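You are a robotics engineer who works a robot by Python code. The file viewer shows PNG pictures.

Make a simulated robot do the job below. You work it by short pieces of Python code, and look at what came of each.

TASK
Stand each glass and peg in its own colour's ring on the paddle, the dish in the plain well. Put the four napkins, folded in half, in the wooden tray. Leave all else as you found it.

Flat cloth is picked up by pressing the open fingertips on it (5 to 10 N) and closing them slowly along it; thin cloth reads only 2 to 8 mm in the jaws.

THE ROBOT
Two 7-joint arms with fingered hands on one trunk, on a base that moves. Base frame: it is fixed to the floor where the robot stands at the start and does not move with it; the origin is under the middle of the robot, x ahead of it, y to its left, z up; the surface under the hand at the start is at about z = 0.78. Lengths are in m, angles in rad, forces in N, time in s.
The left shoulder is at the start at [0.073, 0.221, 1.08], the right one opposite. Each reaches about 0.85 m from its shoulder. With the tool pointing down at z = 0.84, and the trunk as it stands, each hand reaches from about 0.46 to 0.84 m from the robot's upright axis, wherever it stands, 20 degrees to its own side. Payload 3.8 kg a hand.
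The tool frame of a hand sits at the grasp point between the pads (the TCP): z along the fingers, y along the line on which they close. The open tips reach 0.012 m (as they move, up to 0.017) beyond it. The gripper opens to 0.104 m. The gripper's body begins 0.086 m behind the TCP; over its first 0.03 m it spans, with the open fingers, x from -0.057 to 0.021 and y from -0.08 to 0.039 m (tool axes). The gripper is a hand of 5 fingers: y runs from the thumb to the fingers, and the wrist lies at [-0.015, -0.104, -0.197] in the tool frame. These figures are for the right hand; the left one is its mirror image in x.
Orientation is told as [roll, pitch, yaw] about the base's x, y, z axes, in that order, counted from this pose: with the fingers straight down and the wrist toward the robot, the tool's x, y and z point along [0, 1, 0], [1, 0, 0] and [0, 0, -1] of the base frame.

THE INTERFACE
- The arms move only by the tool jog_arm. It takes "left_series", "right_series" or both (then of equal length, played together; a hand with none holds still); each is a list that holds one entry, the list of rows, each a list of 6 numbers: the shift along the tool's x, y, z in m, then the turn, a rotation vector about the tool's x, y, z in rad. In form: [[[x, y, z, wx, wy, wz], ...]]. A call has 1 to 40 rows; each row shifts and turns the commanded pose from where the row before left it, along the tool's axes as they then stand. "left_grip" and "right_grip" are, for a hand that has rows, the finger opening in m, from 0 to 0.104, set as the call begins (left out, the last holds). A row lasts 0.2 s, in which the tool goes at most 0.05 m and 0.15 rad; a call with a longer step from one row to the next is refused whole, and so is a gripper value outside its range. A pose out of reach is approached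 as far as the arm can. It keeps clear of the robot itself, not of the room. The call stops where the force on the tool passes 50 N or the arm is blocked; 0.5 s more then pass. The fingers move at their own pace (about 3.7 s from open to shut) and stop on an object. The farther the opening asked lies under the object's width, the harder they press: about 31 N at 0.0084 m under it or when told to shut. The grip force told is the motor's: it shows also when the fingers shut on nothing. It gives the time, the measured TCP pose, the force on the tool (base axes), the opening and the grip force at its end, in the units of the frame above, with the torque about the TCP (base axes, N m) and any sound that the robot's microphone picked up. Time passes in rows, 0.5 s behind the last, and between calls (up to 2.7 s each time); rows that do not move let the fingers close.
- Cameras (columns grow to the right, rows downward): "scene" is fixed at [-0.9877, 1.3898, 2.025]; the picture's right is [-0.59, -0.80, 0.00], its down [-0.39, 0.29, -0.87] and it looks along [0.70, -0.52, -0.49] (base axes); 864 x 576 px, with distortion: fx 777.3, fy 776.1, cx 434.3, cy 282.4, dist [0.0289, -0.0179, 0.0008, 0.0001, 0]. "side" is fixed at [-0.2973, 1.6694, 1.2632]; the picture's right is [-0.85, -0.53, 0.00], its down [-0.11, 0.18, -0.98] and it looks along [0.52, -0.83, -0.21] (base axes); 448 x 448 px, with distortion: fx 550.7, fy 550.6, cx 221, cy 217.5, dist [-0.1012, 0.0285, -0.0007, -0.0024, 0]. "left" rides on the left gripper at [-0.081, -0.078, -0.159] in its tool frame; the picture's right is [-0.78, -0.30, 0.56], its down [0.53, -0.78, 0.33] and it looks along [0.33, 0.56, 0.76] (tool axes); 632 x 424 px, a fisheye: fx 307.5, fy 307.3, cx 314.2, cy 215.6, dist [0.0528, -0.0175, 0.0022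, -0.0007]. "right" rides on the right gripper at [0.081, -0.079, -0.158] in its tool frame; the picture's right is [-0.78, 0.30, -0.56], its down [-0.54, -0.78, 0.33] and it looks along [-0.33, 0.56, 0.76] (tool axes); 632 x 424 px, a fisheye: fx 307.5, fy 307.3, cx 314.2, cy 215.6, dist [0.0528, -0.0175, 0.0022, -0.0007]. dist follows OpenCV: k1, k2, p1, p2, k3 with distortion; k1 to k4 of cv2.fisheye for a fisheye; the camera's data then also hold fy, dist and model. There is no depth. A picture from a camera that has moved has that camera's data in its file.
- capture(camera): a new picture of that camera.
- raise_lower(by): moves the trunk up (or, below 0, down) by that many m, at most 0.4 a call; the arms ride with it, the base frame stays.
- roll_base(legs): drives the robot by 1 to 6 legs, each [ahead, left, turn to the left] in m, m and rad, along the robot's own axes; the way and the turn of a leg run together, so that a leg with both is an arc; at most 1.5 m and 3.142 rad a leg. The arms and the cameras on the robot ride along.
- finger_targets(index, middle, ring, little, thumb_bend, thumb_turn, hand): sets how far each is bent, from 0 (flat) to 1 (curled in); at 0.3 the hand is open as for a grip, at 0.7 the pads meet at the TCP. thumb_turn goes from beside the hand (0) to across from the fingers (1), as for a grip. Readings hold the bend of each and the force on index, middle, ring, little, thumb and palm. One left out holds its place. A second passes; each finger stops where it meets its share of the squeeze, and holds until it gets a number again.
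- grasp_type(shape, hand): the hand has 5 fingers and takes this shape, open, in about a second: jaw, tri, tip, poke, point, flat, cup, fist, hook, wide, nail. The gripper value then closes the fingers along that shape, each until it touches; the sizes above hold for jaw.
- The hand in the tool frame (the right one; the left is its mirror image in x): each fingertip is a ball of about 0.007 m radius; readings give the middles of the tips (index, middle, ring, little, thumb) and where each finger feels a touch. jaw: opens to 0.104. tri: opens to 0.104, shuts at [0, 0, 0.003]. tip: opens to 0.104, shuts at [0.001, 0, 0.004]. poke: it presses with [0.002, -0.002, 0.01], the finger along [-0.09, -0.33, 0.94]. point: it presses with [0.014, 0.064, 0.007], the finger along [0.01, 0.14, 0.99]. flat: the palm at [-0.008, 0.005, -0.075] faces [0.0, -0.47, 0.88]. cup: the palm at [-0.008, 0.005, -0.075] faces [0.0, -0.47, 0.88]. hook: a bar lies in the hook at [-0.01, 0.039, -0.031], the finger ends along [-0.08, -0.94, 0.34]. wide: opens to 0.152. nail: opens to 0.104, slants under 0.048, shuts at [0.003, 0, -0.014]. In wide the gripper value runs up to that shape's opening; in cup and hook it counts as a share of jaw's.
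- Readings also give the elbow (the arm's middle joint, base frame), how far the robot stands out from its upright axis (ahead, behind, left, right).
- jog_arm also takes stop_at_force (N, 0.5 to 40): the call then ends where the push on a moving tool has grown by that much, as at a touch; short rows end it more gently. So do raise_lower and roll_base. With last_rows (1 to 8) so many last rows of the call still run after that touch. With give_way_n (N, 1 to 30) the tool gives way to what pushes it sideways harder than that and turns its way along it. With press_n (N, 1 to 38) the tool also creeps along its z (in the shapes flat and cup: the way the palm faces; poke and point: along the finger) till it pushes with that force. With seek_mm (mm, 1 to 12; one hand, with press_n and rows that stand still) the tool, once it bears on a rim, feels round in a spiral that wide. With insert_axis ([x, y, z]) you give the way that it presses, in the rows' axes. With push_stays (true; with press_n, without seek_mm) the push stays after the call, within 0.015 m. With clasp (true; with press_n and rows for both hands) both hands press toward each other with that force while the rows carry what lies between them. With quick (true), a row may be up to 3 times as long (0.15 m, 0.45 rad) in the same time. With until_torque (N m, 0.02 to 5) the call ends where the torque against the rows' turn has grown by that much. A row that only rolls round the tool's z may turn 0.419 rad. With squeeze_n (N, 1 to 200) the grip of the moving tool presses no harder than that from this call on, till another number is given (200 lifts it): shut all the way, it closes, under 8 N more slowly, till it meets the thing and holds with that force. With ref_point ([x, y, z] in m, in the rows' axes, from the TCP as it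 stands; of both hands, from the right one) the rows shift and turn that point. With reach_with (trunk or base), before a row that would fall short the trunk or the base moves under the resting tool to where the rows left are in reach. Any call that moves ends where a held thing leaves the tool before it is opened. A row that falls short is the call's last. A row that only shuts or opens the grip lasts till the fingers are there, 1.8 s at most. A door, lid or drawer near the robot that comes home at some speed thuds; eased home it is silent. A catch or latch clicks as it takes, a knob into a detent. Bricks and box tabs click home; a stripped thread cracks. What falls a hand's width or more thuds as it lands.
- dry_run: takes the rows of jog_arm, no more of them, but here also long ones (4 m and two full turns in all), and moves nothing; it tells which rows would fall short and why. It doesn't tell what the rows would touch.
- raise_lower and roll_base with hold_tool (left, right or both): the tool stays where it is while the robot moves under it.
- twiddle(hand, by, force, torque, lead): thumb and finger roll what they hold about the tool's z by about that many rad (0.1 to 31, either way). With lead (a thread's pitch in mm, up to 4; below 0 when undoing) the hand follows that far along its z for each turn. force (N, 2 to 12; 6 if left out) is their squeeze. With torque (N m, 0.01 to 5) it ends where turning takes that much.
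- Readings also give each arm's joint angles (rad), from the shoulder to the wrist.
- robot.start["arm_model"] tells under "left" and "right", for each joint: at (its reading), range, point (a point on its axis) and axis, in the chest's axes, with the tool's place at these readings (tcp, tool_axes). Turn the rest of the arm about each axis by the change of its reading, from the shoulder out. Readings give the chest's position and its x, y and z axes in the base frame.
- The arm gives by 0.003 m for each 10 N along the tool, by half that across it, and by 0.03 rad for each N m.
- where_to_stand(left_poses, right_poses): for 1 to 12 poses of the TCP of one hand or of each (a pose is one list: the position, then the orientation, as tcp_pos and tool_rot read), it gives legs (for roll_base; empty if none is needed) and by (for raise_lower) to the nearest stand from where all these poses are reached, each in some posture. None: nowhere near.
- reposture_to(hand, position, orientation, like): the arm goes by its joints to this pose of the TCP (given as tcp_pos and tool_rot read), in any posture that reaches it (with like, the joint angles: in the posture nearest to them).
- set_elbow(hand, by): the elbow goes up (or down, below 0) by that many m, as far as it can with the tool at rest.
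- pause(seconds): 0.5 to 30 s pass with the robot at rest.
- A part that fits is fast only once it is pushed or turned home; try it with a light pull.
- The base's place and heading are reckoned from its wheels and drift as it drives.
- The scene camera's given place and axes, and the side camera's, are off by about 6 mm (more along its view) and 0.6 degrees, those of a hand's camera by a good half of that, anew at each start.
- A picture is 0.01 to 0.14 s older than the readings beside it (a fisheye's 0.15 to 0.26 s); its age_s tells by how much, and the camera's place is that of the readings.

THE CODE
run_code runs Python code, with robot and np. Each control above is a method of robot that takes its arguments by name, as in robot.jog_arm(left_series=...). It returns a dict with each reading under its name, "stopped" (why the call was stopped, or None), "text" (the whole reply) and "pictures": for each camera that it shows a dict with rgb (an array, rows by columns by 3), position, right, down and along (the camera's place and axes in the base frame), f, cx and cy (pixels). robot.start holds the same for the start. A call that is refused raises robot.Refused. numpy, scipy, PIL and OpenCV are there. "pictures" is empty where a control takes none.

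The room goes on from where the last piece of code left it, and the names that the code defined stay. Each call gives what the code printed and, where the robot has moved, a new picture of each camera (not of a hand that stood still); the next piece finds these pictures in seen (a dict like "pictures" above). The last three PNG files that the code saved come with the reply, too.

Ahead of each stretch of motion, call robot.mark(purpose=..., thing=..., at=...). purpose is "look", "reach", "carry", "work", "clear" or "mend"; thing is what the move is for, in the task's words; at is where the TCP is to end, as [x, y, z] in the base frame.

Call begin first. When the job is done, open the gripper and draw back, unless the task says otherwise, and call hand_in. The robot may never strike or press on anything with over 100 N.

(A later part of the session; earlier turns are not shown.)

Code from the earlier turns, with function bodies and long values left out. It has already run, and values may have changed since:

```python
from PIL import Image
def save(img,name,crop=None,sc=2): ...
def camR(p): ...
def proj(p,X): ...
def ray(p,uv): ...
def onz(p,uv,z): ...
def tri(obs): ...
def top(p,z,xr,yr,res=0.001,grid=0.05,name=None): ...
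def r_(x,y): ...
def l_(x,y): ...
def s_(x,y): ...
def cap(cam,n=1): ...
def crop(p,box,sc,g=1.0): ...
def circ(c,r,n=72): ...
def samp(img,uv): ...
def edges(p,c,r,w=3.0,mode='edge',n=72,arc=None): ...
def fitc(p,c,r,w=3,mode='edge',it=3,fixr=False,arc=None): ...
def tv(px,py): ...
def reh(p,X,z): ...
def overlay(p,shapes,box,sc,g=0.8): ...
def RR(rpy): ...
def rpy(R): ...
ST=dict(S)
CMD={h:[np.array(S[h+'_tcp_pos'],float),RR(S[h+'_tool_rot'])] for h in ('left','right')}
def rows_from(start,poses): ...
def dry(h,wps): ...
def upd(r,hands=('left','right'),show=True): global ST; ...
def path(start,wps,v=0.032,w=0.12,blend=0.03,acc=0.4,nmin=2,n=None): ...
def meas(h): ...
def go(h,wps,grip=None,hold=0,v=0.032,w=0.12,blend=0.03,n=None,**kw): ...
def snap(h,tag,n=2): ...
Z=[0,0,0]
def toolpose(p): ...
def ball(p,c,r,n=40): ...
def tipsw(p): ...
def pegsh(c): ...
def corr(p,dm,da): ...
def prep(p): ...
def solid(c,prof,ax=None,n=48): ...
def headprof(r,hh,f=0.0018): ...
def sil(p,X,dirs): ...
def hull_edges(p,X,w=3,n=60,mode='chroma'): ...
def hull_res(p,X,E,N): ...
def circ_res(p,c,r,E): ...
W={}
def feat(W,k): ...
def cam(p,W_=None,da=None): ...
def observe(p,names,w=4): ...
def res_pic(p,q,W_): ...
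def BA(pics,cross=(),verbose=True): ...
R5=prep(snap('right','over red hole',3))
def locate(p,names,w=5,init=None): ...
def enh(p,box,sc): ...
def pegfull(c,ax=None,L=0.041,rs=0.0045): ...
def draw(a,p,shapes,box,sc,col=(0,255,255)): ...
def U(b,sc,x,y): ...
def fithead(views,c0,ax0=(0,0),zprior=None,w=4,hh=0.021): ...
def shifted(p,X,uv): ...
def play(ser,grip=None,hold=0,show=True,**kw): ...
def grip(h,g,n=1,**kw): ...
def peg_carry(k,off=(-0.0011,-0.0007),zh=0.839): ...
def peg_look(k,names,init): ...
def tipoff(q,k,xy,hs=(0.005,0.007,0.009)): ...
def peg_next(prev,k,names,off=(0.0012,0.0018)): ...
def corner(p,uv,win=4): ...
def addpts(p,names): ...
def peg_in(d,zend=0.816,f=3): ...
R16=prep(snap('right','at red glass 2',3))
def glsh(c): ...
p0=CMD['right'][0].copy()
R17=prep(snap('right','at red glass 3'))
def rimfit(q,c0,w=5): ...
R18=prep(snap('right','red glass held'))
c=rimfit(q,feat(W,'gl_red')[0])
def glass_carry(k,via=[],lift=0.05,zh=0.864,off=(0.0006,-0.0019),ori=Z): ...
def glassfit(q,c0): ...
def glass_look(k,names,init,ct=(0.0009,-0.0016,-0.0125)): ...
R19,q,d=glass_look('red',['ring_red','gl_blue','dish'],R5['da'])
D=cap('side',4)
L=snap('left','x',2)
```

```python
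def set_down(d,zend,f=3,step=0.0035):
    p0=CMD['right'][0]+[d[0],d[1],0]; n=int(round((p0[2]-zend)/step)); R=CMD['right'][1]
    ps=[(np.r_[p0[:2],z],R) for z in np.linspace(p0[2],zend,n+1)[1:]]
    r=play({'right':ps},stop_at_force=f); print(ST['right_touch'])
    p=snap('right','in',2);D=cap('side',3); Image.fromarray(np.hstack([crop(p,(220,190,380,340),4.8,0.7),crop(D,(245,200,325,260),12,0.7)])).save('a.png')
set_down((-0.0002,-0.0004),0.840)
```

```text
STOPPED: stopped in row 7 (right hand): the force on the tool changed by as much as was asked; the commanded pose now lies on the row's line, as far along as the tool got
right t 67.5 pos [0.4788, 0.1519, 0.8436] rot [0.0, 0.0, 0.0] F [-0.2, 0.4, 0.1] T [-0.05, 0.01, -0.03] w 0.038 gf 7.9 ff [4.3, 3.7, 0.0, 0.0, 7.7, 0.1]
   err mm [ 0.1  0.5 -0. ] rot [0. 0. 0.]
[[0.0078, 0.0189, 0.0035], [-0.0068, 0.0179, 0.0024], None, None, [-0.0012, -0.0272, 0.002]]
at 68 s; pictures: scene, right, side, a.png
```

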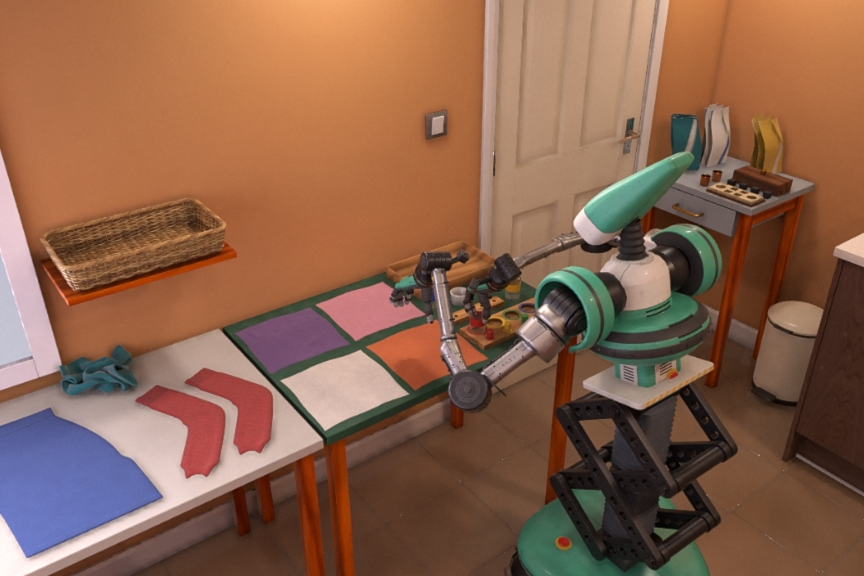

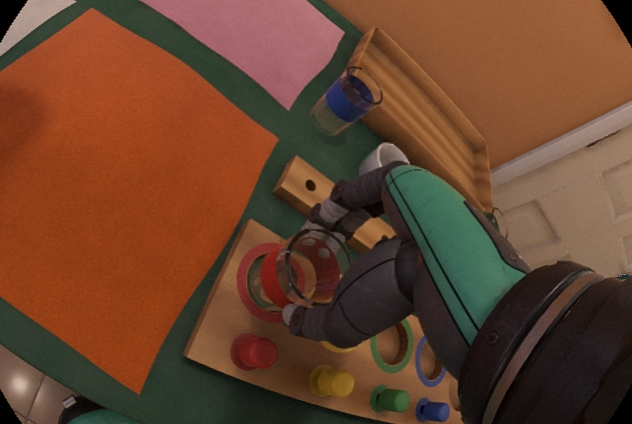

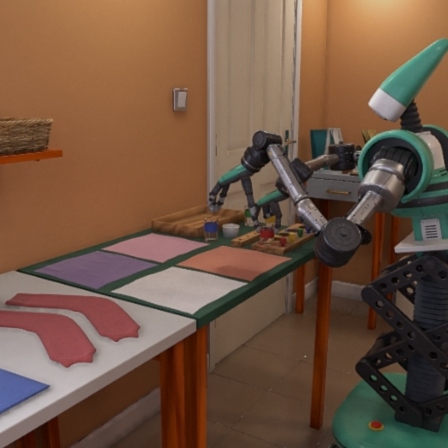

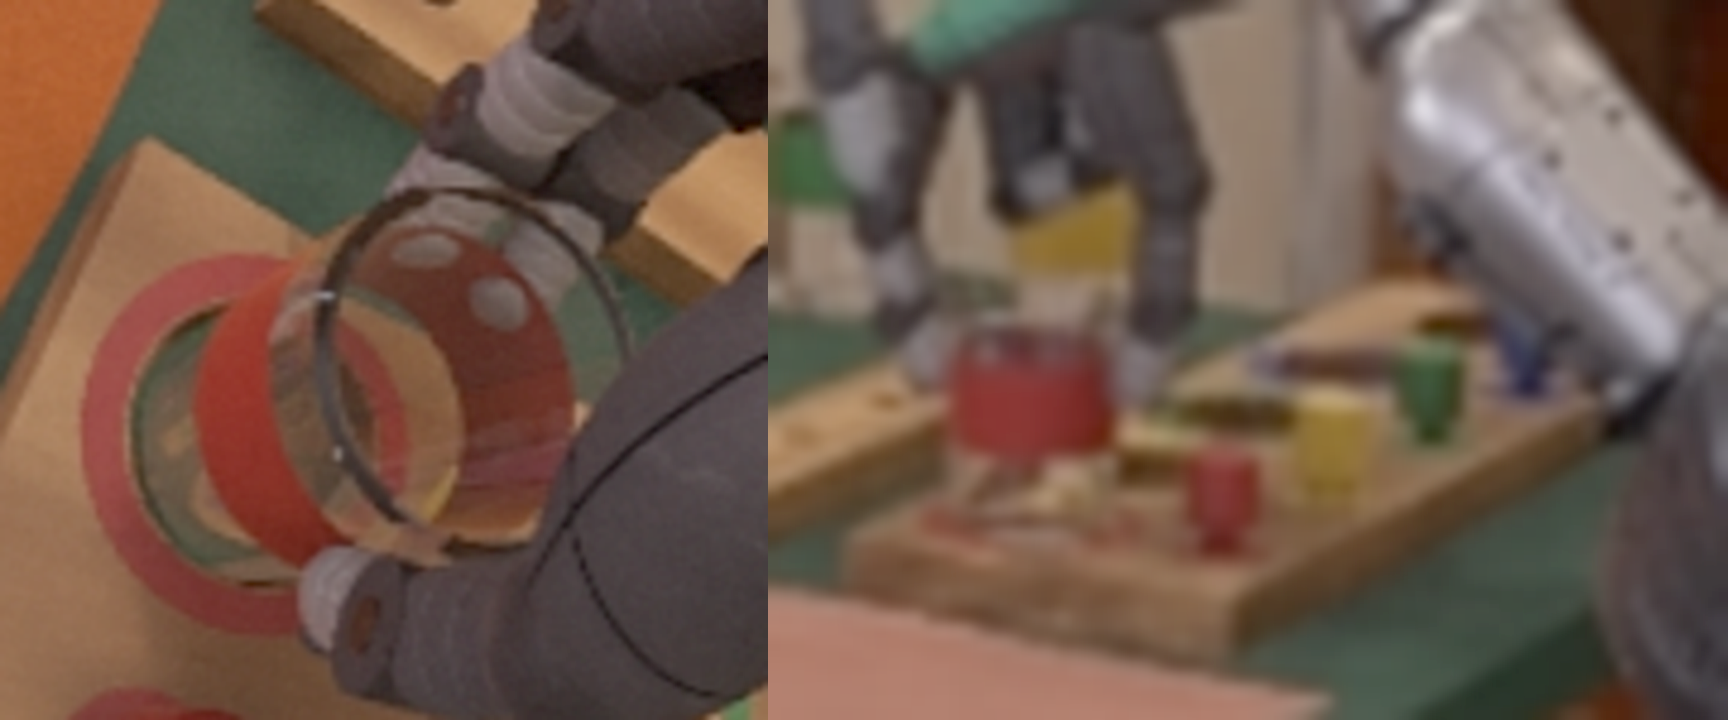

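```python
def glass_next(prev,k,z=0.838,ori=Z,off=(0.0005,0.0018),via=[],zl=0.888):
    p0=CMD['right'][0].copy()
    robot.mark(purpose='clear',thing=prev+' glass',at=[p0[0],p0[1],zl])
    grip('right',0.068); print(ST['right_fingertips'])
    assert ST['right_grip_width']>0.06
    tg=np.r_[W['gl_'+k]-off,z]
    robot.mark(purpose='reach',thing=k+' glass',at=[tg[0],tg[1],0.838])
    r=go('right',[([p0[0],p0[1],zl],CMD['right'][1])]+[([a,b,zl],ori) for a,b in via]+[([tg[0],tg[1],zl],ori),(tg,ori)],v=0.026,blend=0.016,hold=2)
glass_next('red','yellow',z=0.866)
R20=prep(snap('right','over yellow glass'))
q=locate(R20,['ring_yellow','ring_green','gl_blue','dish'],init=R16['da'])
c=rimfit(q,feat(W,'gl_yellow')[0])
Image.fromarray(overlay(q,glsh(c),(200,170,400,380),4)).save('a.png')
```

```text
right t 69.1 pos [0.4787, 0.1514, 0.843] rot [0.0, 0.0, 0.0] F [0.1, 0.4, 0.3] T [-0.05, 0.03, -0.03] w 0.0681 gf 0.1 ff [0.0, 0.0, 0.0, 0.0, 0.0, 0.1]
   err mm [-0.  -0.  -0.6] rot [0. 0. 0.]
[[0.0092, 0.0405, 0.0045], [-0.0086, 0.0421, 0.0035], [-0.025, -0.007, -0.0563], [-0.0369, -0.008, -0.0618], [-0.0011, -0.0421, 0.0035]]
right t 72.4 pos [0.5786, -0.0728, 0.8658] rot [-0.002, -0.002, 0.0] F [-0.5, 0.3, 0.3] T [-0.04, -0.05, -0.03] w 0.0684 gf 0.0 ff [0.0, 0.0, 0.0, 0.1, 0.0, 0.0]
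   err mm [ 0.4  0.3 -0.2] rot [-0.002 -0.002 -0.   ]
right over yellow glass rms 0.30 true-told [ 0.5  1.  -0.9] rot [-3.7  2.7 -0.6] [('ring_yellow', 46), ('ring_green', 72), ('gl_blue', 40), ('dish', 71)]
rim [ 0.5788 -0.0709  0.8492] e 0.0002 72 in tool [ 0.001  -0.0003  0.0158]
at 72 s; pictures: scene, right, side, a.png
```

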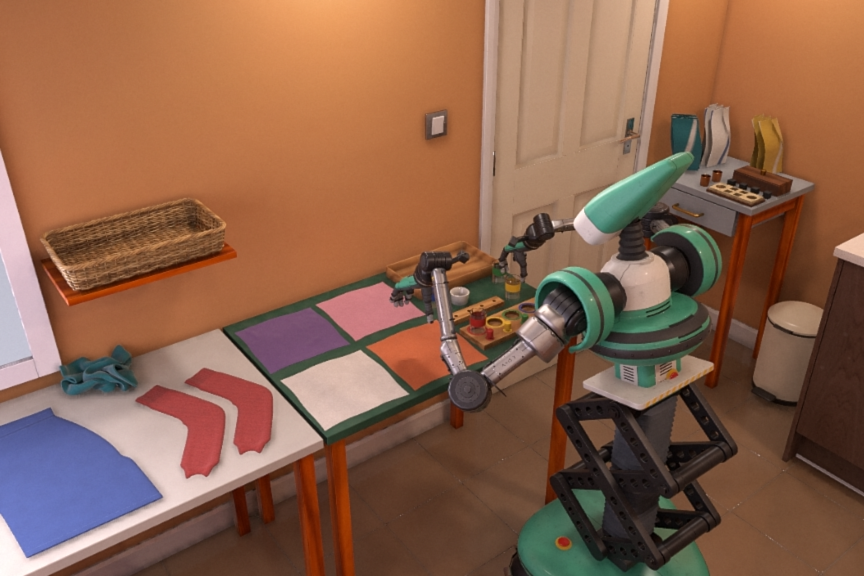

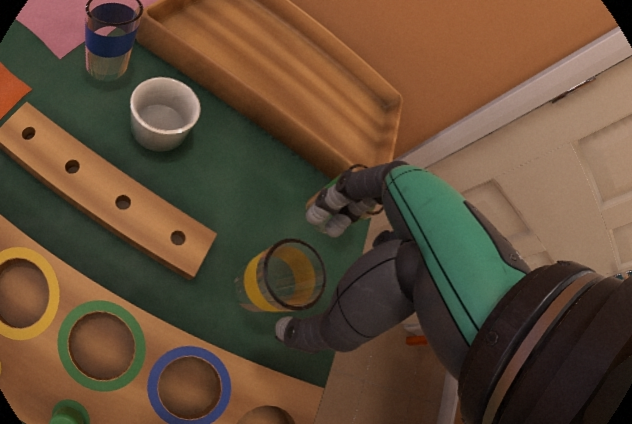

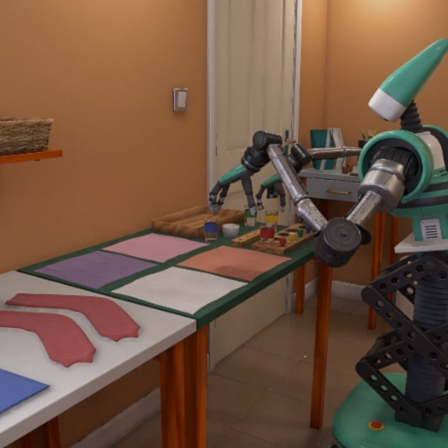

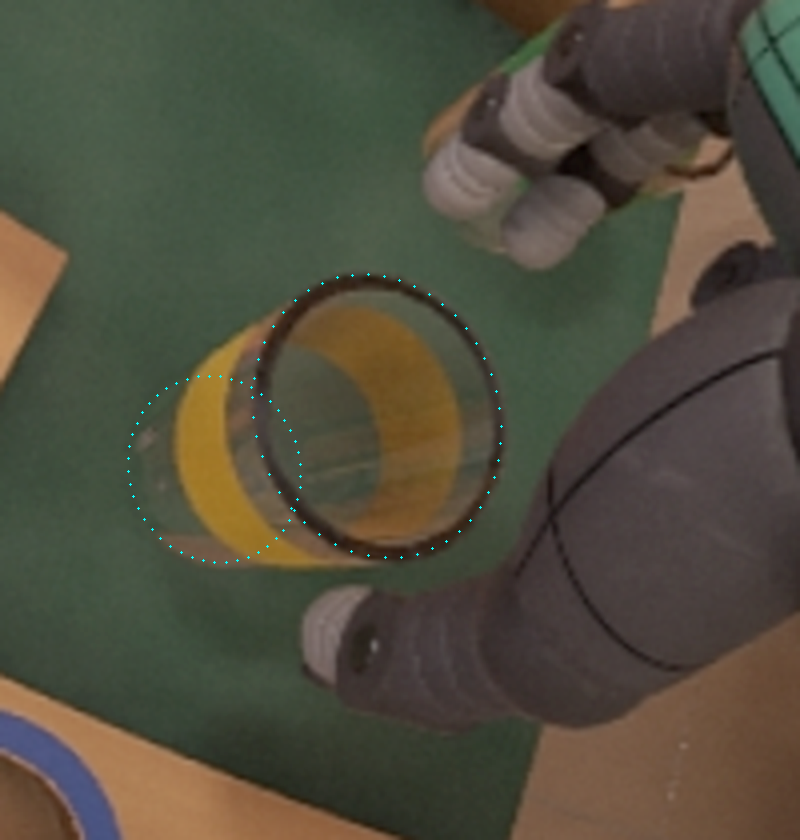

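```python
def glass_take(k,names,init,down=True):
    if down:
        p0=CMD['right'][0].copy(); r=go('right',[([p0[0]+0.0005,p0[1],0.838],CMD['right'][1])],v=0.014,hold=1)
    p=prep(snap('right','at %s glass'%k)); q=locate(p,names,init=init); T=q['T']
    c=rimfit(q,feat(W,'gl_'+k)[0]); ct=T[1].T@(c-T[0])
    Image.fromarray(overlay(q,glsh(c),(200,170,400,380),4)).save('b.png')
    E=edges(q,c,0.0236,1.5,'dark'); good=(np.abs(circ_res(q,c,0.0236,E))<0.8).sum(); print('good',good)
    assert good>45 and np.abs(ct[:2]).max()<0.005
    grip('right',0.0,5,squeeze_n=8); print(ST['right_touch'])
    assert ST['right_grip_force']>3 and ST['right_grip_width']>0.03
    return ct
ct=glass_take('yellow',['ring_yellow','ring_green','ring_blue','dish'],R20['da'])
glass_carry('yellow',off=(0.0004,-0.002))
R21,q,d=glass_look('yellow',['ring_yellow','gl_blue','dish'],R19['da'],(0.001,-0.001,ct[2]))
```

```text
right t 73.5 pos [0.5781, -0.0726, 0.8375] rot [-0.002, 0.0, 0.0] F [0.2, 0.9, 0.4] T [-0.13, 0.06, -0.07] w 0.0684 gf 0.0 ff [0.1, 0.0, 0.0, 0.0, 0.0, 0.0]
   err mm [-0.6  0.5 -0.5] rot [-0.002 -0.    -0.   ]
right at yellow glass rms 0.29 true-told [0.5 1.  2.3] rot [-2.4  2.4 -2. ] [('ring_yellow', 39), ('ring_green', 72), ('ring_blue', 51), ('dish', 67)]
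rim [ 0.578  -0.0716  0.8492] e 0.0002 68 in tool [-0.0001 -0.0006 -0.0094]
good 63
right t 76.3 pos [0.5786, -0.0726, 0.8373] rot [-0.002, -0.002, 0.0] F [0.1, 0.6, 0.3] T [-0.09, -0.02, -0.05] w 0.0383 gf 6.0 ff [3.6, 3.4, 0.1, 0.0, 6.5, 0.1]
   err mm [-0.1  0.5 -0.7] rot [-0.002 -0.002 -0.   ]
[[0.0082, 0.0193, 0.0032], [-0.0071, 0.0171, 0.0043], None, None, [0.0016, -0.0268, 0.002]]
right t 79.4 pos [0.4795, 0.0842, 0.8633] rot [0.0, 0.0, -0.002] F [-0.2, 0.5, -0.3] T [-0.07, 0.01, -0.03] w 0.0368 gf 8.2 ff [4.2, 3.9, 0.0, 0.0, 7.8, 0.0]
   err mm [-0.2  0.5 -0.7] rot [ 0.     0.    -0.002]
[[0.0082, 0.0192, 0.0036], [-0.0079, 0.017, 0.0037], None, None, [0.001, -0.0269, 0.003]]
right over yellow well rms 0.29 true-told [ 0.5  0.8 -0.4] rot [-4.1  0.8 -0.9] [('ring_yellow', 57), ('gl_blue', 65), ('dish', 66)]
rim [0.4803 0.085  0.8723] e 0.0003 69 in tool [-0.0001  0.0002 -0.0094]
rim-well mm [ 0.9627 -0.7116 76.9199]
at 79 s; pictures: scene, right, side, b.png, a.png
```

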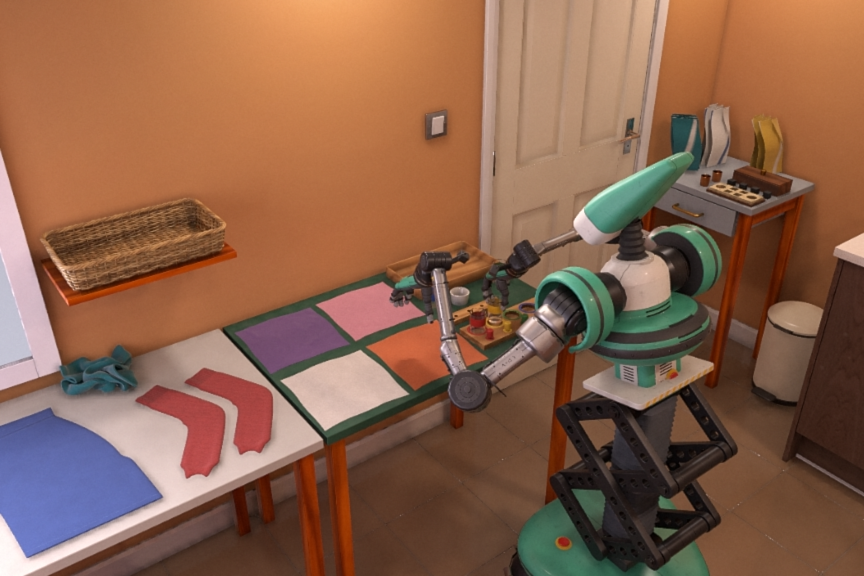

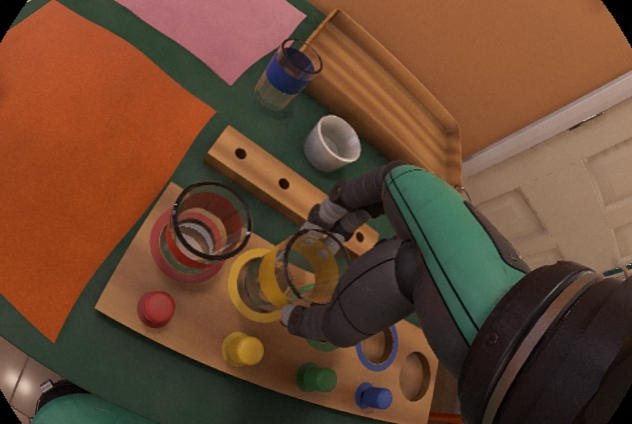

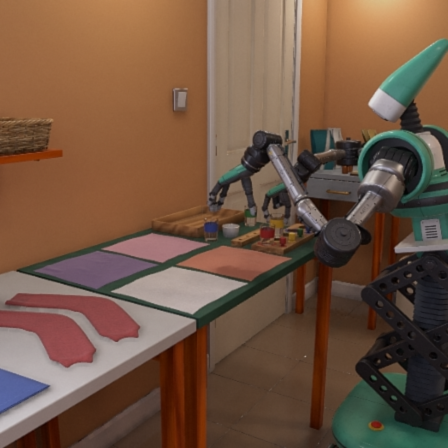

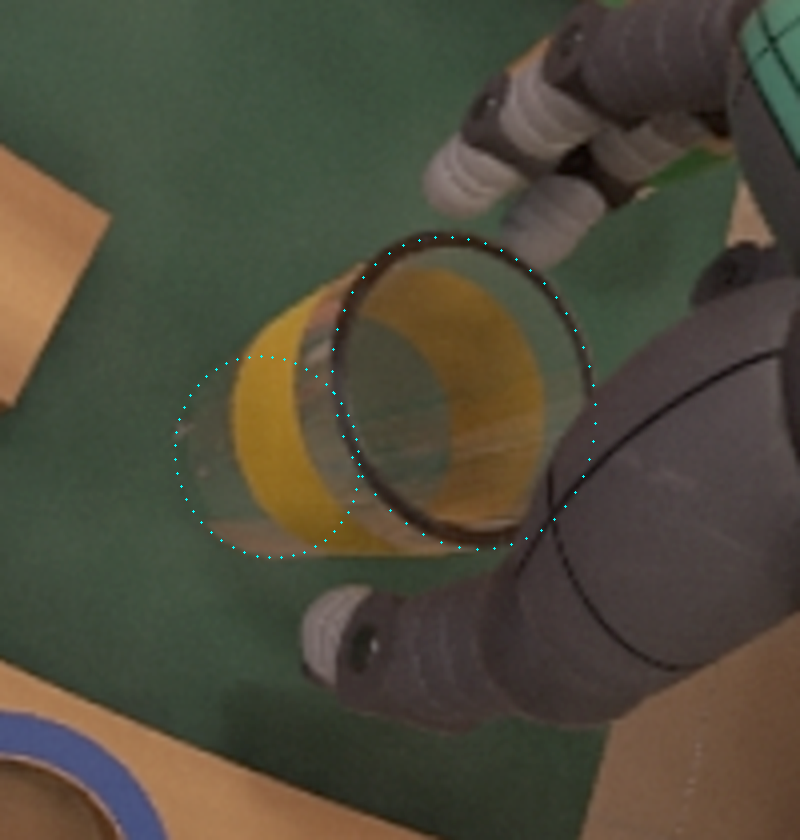

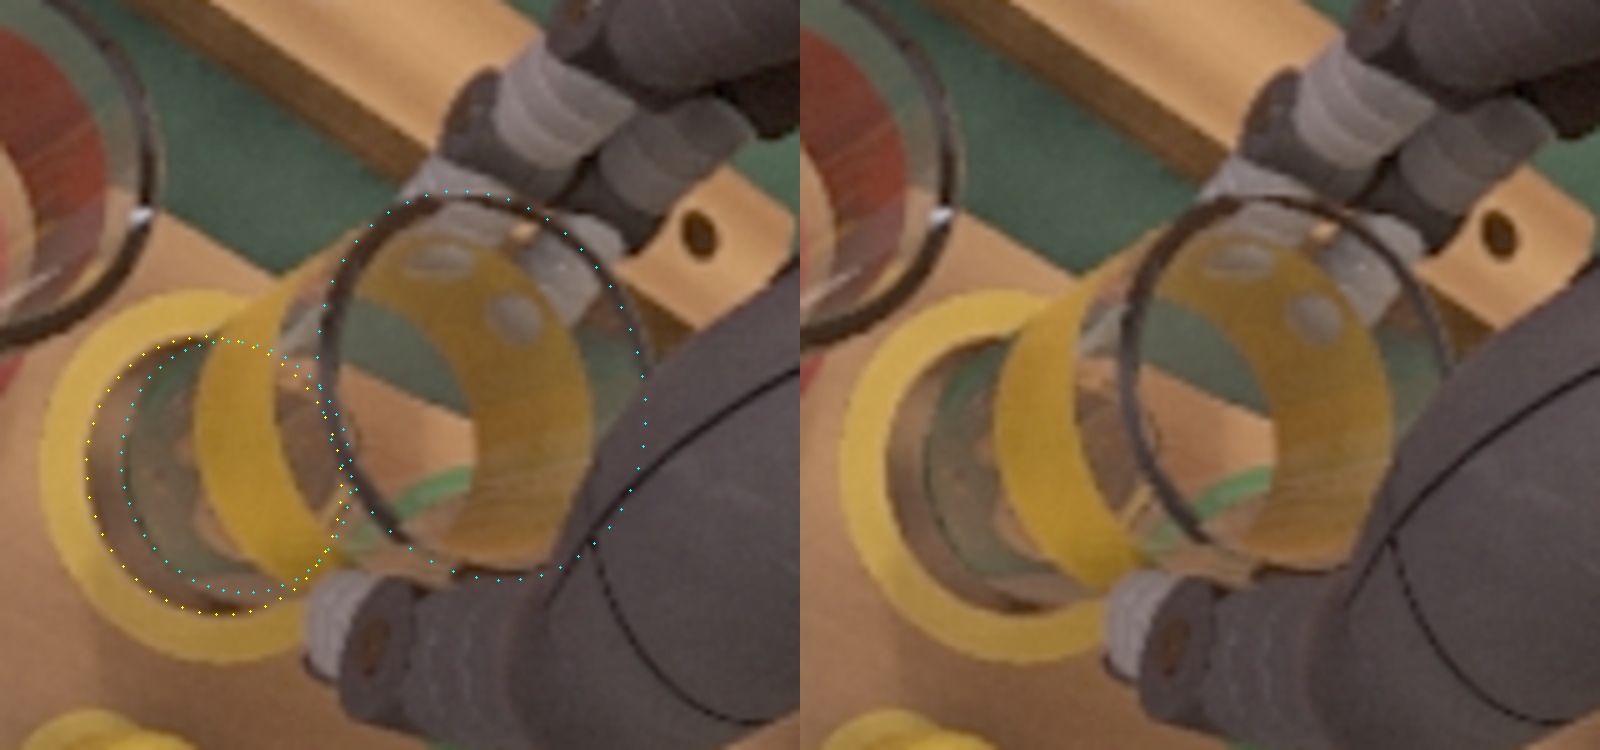

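```python
set_down((-0.0002,0.0),0.840)
assert ST['right_tcp_pos'][2]<0.8465
glass_next('yellow','green',z=0.838)
R22=prep(snap('right','at green glass'))
q=locate(R22,['gl_blue','dish'],init=R16['da'])
c=rimfit(q,feat(W,'gl_green')[0])
Image.fromarray(overlay(q,glsh(c),(200,170,400,380),4)).save('b.png')
```

```text
STOPPED: stopped in row 7 (right hand): the force on the tool changed by as much as was asked; the commanded pose now lies on the row's line, as far along as the tool got
right t 81.6 pos [0.4795, 0.0842, 0.8432] rot [0.0, 0.0, 0.0] F [0.4, -0.3, 0.2] T [0.0, -0.02, 0.01] w 0.0371 gf 8.1 ff [4.3, 4.3, 0.0, 0.0, 7.9, 0.0]
   err mm [ 0.   0.5 -0. ] rot [0. 0. 0.]
[[0.0076, 0.0186, 0.004], [-0.0077, 0.0162, 0.0041], None, None, [0.0013, -0.0266, 0.0034]]
right t 83.3 pos [0.4795, 0.0844, 0.8428] rot [0.0, 0.0, 0.0] F [0.1, -0.1, -0.2] T [0.02, 0.0, 0.01] w 0.0699 gf 0.1 ff [0.0, 0.0, 0.0, 0.0, 0.0, 0.0]
   err mm [ 0.   0.7 -0.4] rot [0. 0. 0.]
[[0.0088, 0.0409, 0.005], [-0.0091, 0.0409, 0.0039], [-0.0252, -0.0063, -0.0557], [-0.0368, -0.0082, -0.0635], [-0.0007, -0.0427, 0.0036]]
right t 87.2 pos [0.6848, -0.1089, 0.8375] rot [-0.004, 0.0, -0.002] F [-0.4, -0.2, -0.3] T [0.03, -0.08, 0.0] w 0.0699 gf 0.2 ff [0.1, 0.0, 0.0, 0.0, 0.1, 0.0]
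   err mm [ 0.1  0.5 -0.5] rot [-0.004  0.    -0.002]
right at green glass rms 0.34 true-told [ 1.5  2.5 -2.6] rot [-4.9  2.6 -1.6] [('dish', 43)]
rim [ 0.6846 -0.1055  0.8492] e 0.0002 63 in tool [ 0.0008 -0.0018 -0.0142]
at 87 s; pictures: scene, right, side, a.png, b.png
```

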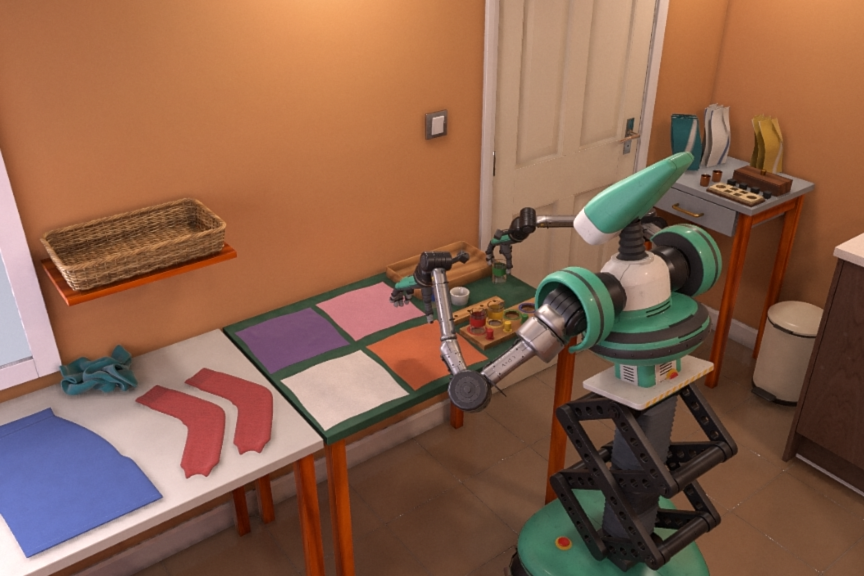

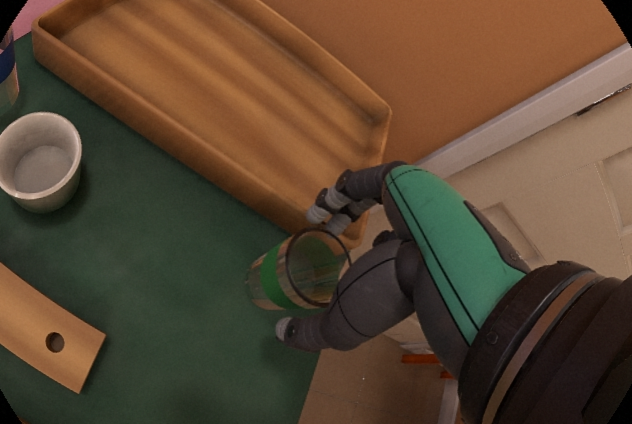

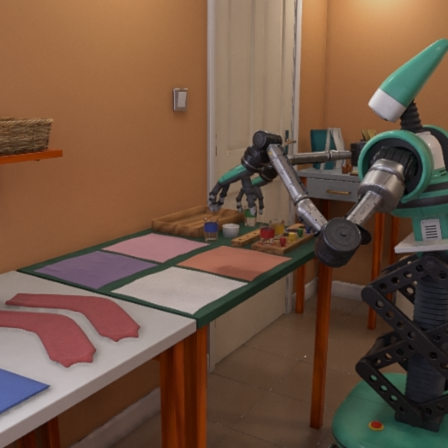

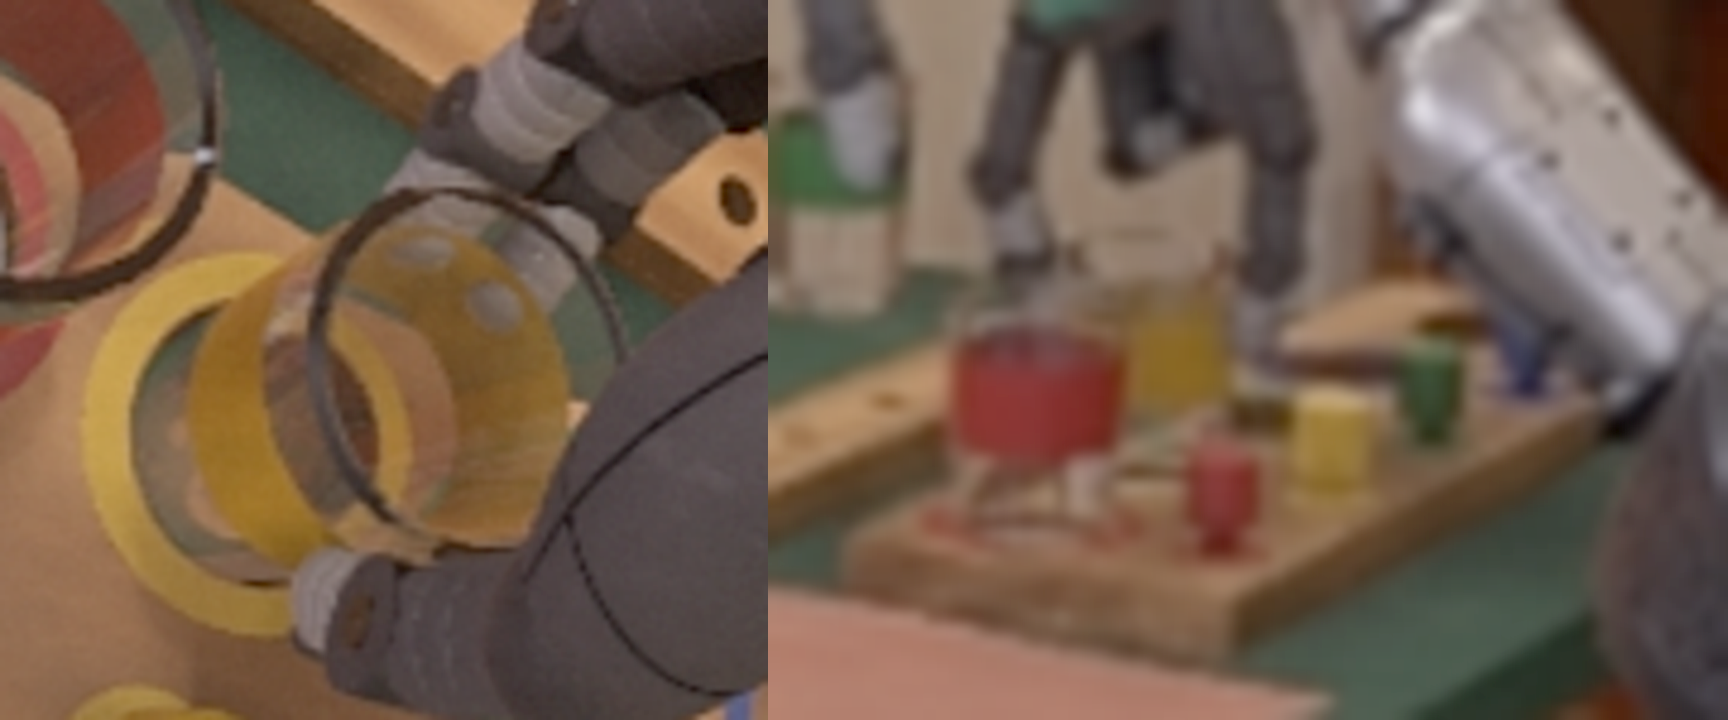

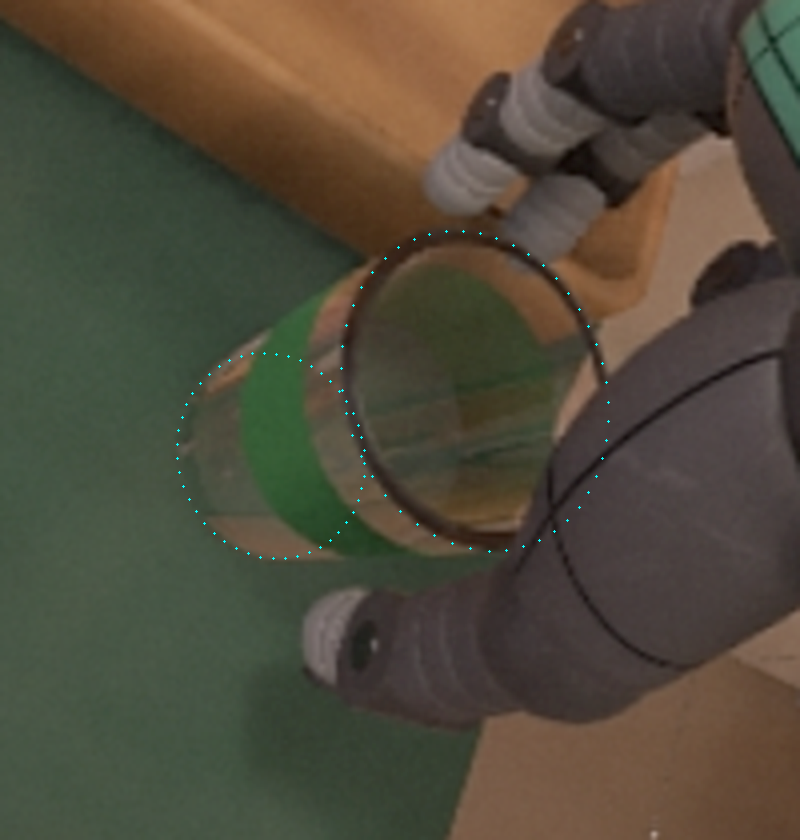

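```python
grip('right',0.0,3,squeeze_n=8); print(ST['right_touch'])
assert ST['right_grip_force']>3 and ST['right_grip_width']>0.03
glass_carry('green',off=(0.0002,-0.002))
R23,q,d=glass_look('green',['ring_green','dish'],R19['da'],(0.001,-0.001,-0.0125))
g=W['gl_blue']
for y in (0.0,0.2,0.35): print(y,dry('right',[([0.48,0.018,0.89],Z),([g[0],g[1],0.89],[0,0,y]),([g[0],g[1],0.838],[0,0,y])]).split('\n')[0])
```

```text
right t 89.9 pos [0.6848, -0.1088, 0.8374] rot [-0.004, 0.0, -0.002] F [-0.3, -0.1, -0.2] T [0.01, -0.05, 0.0] w 0.0397 gf 5.4 ff [3.3, 2.8, 0.0, 0.0, 6.2, 0.0]
   err mm [ 0.1  0.6 -0.6] rot [-0.004  0.    -0.002]
[[0.0082, 0.0196, 0.0043], [-0.0064, 0.0189, 0.0032], None, None, [0.0017, -0.0281, 0.0026]]
right t 93.3 pos [0.4794, 0.0162, 0.8636] rot [0.0, 0.0, 0.0] F [0.1, 0.2, -1.0] T [-0.02, -0.01, 0.0] w 0.038 gf 7.9 ff [4.1, 3.8, 0.1, 0.0, 7.2, 0.0]
   err mm [-1.   0.5 -0.4] rot [0. 0. 0.]
[[0.0065, 0.019, 0.0039], [-0.0068, 0.0179, 0.0032], None, None, [0.0007, -0.0272, 0.0026]]
right over green well rms 0.32 true-told [ 0.2  0.9 -1. ] rot [-2.5  1.1 -2. ] [('ring_green', 61), ('dish', 69)]
rim [0.4788 0.0178 0.8751] e 0.0003 67 in tool [ 0.0006 -0.0008 -0.0125]
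rim-well mm [-1.351   0.1579 79.7441]
0.0 right hand would fall short: row 2, 3 (row 2: joint 2 at its end (1 is at the shoulder); short by 0.009 m and 0.0 rad; the last pose is in reach with the trunk moved by -0.05 m; with reach_with the robot looks for a place from which the rows are in reach)
0.2 every row is in reach
0.35 every row is in reach
at 93 s; pictures: scene, right, side, a.png
```

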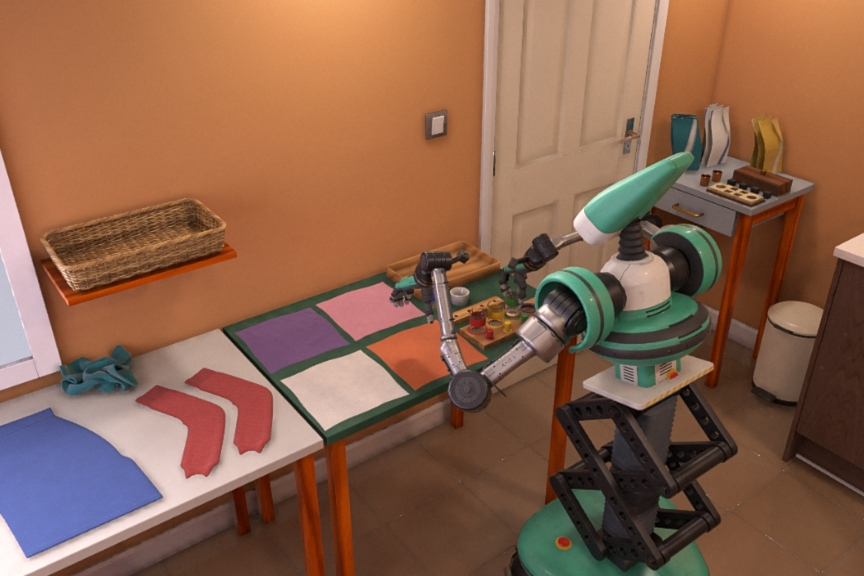

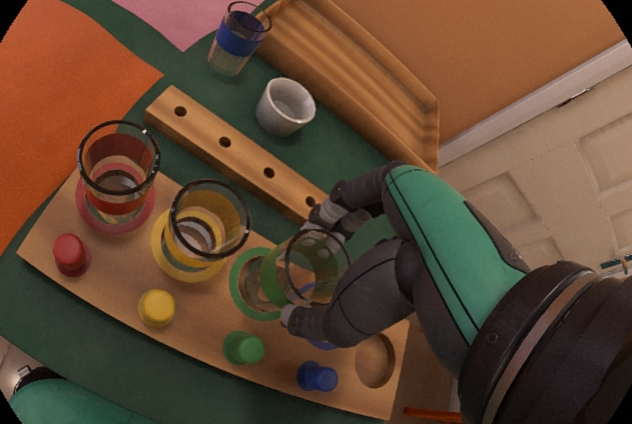

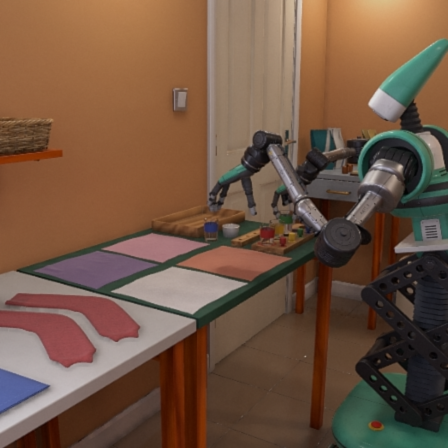

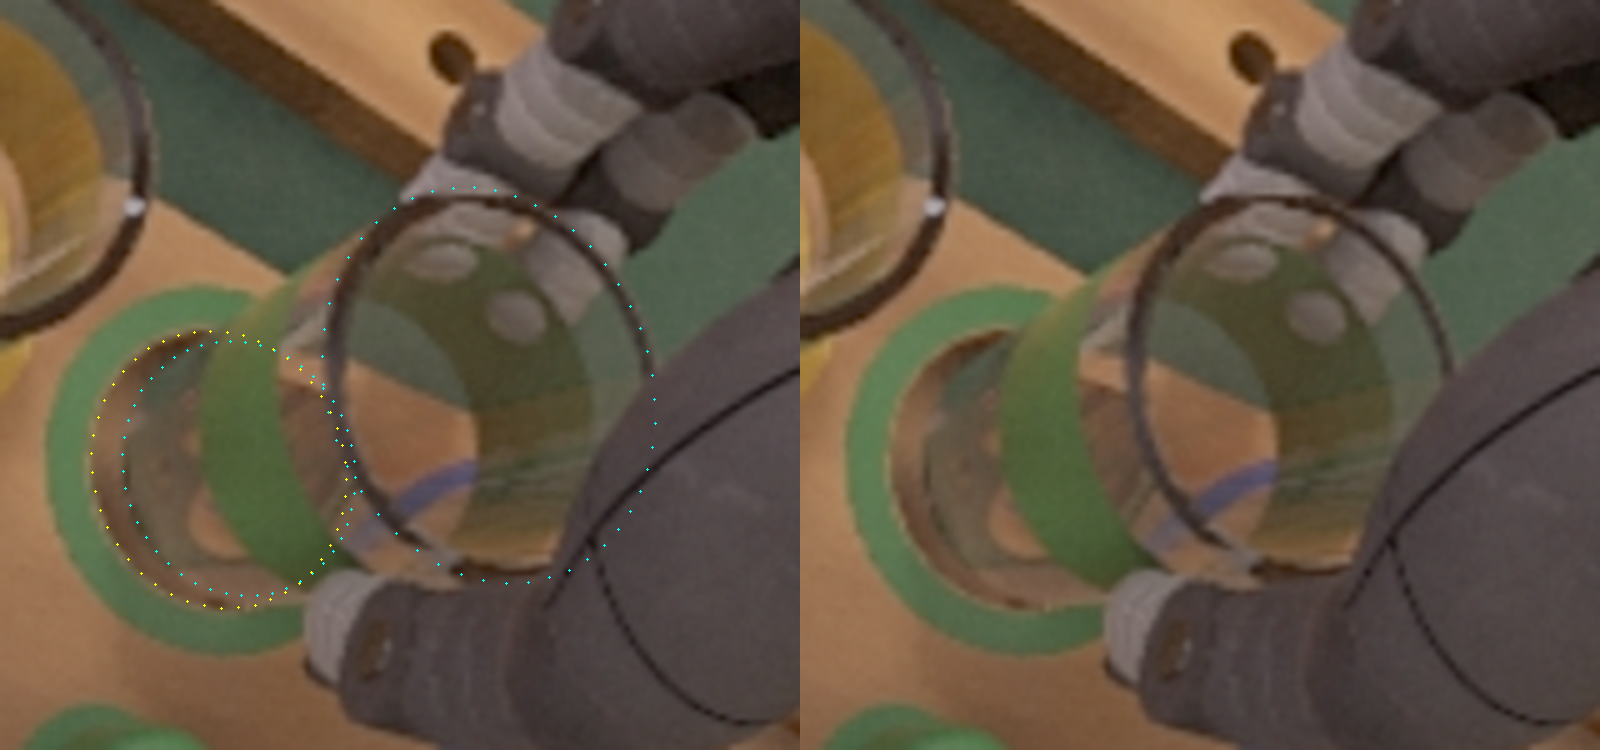

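```python
set_down((0.0008,0.0002),0.840)
assert ST['right_tcp_pos'][2]<0.8465
glass_next('green','blue',z=0.838,ori=[0,0,0.3],off=(0.0005,0.0018))
R24=prep(snap('right','at blue glass'))
R24['da']=R16['da'].copy(); addpts(R24,['pinkNR','orFR','pinkFR'])
q=locate(R24,['gl_blue'])
c=rimfit(q,feat(W,'gl_blue')[0])
Image.fromarray(overlay(q,glsh(c),(200,170,400,380),4)).save('b.png')
```

```text
STOPPED: stopped in row 7 (right hand): the force on the tool changed by as much as was asked; the commanded pose now lies on the row's line, as far along as the tool got
right t 95.5 pos [0.4803, 0.0165, 0.8431] rot [0.0, 0.0, 0.0] F [-0.4, -0.5, -0.8] T [0.08, -0.1, 0.03] w 0.038 gf 8.3 ff [4.1, 3.9, 0.0, 0.1, 7.4, 0.0]
   err mm [-0.9  0.6 -0. ] rot [0. 0. 0.]
[[0.007, 0.0187, 0.0036], [-0.0061, 0.0182, 0.0028], None, None, [0.001, -0.0274, 0.0031]]
right t 97.2 pos [0.4803, 0.0161, 0.8426] rot [0.0, 0.0, 0.0] F [-0.1, -0.3, 0.2] T [0.03, 0.0, 0.01] w 0.0699 gf 0.1 ff [0.0, 0.0, 0.0, 0.1, 0.0, 0.1]
   err mm [-0.9  0.2 -0.5] rot [0. 0. 0.]
[[0.0084, 0.0413, 0.0038], [-0.0089, 0.0413, 0.0047], [-0.0251, -0.0061, -0.0559], [-0.0369, -0.0078, -0.0634], [0.0001, -0.0419, 0.0032]]
right t 101.0 pos [0.6829, 0.1644, 0.8378] rot [-0.002, 0.002, 0.3] F [-0.2, -0.1, -0.3] T [0.03, -0.04, 0.0] w 0.0699 gf 0.1 ff [0.0, 0.0, 0.1, 0.0, 0.0, 0.0]
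   err mm [-1.7  0.8 -0.2] rot [-0.003  0.001  0.   ]
right at blue glass rms 0.46 true-told [ 0.7  0.6 -1.7] rot [-1.5  3.5 -0.2] [('pinkNR', 2), ('orFR', 2), ('pinkFR', 2), ('gl_blue', 57)]
rim [0.6851 0.1657 0.8492] e 0.0003 68 in tool [ 0.0002  0.0016 -0.013 ]
at 101 s; pictures: scene, right, side, a.png, b.png
```

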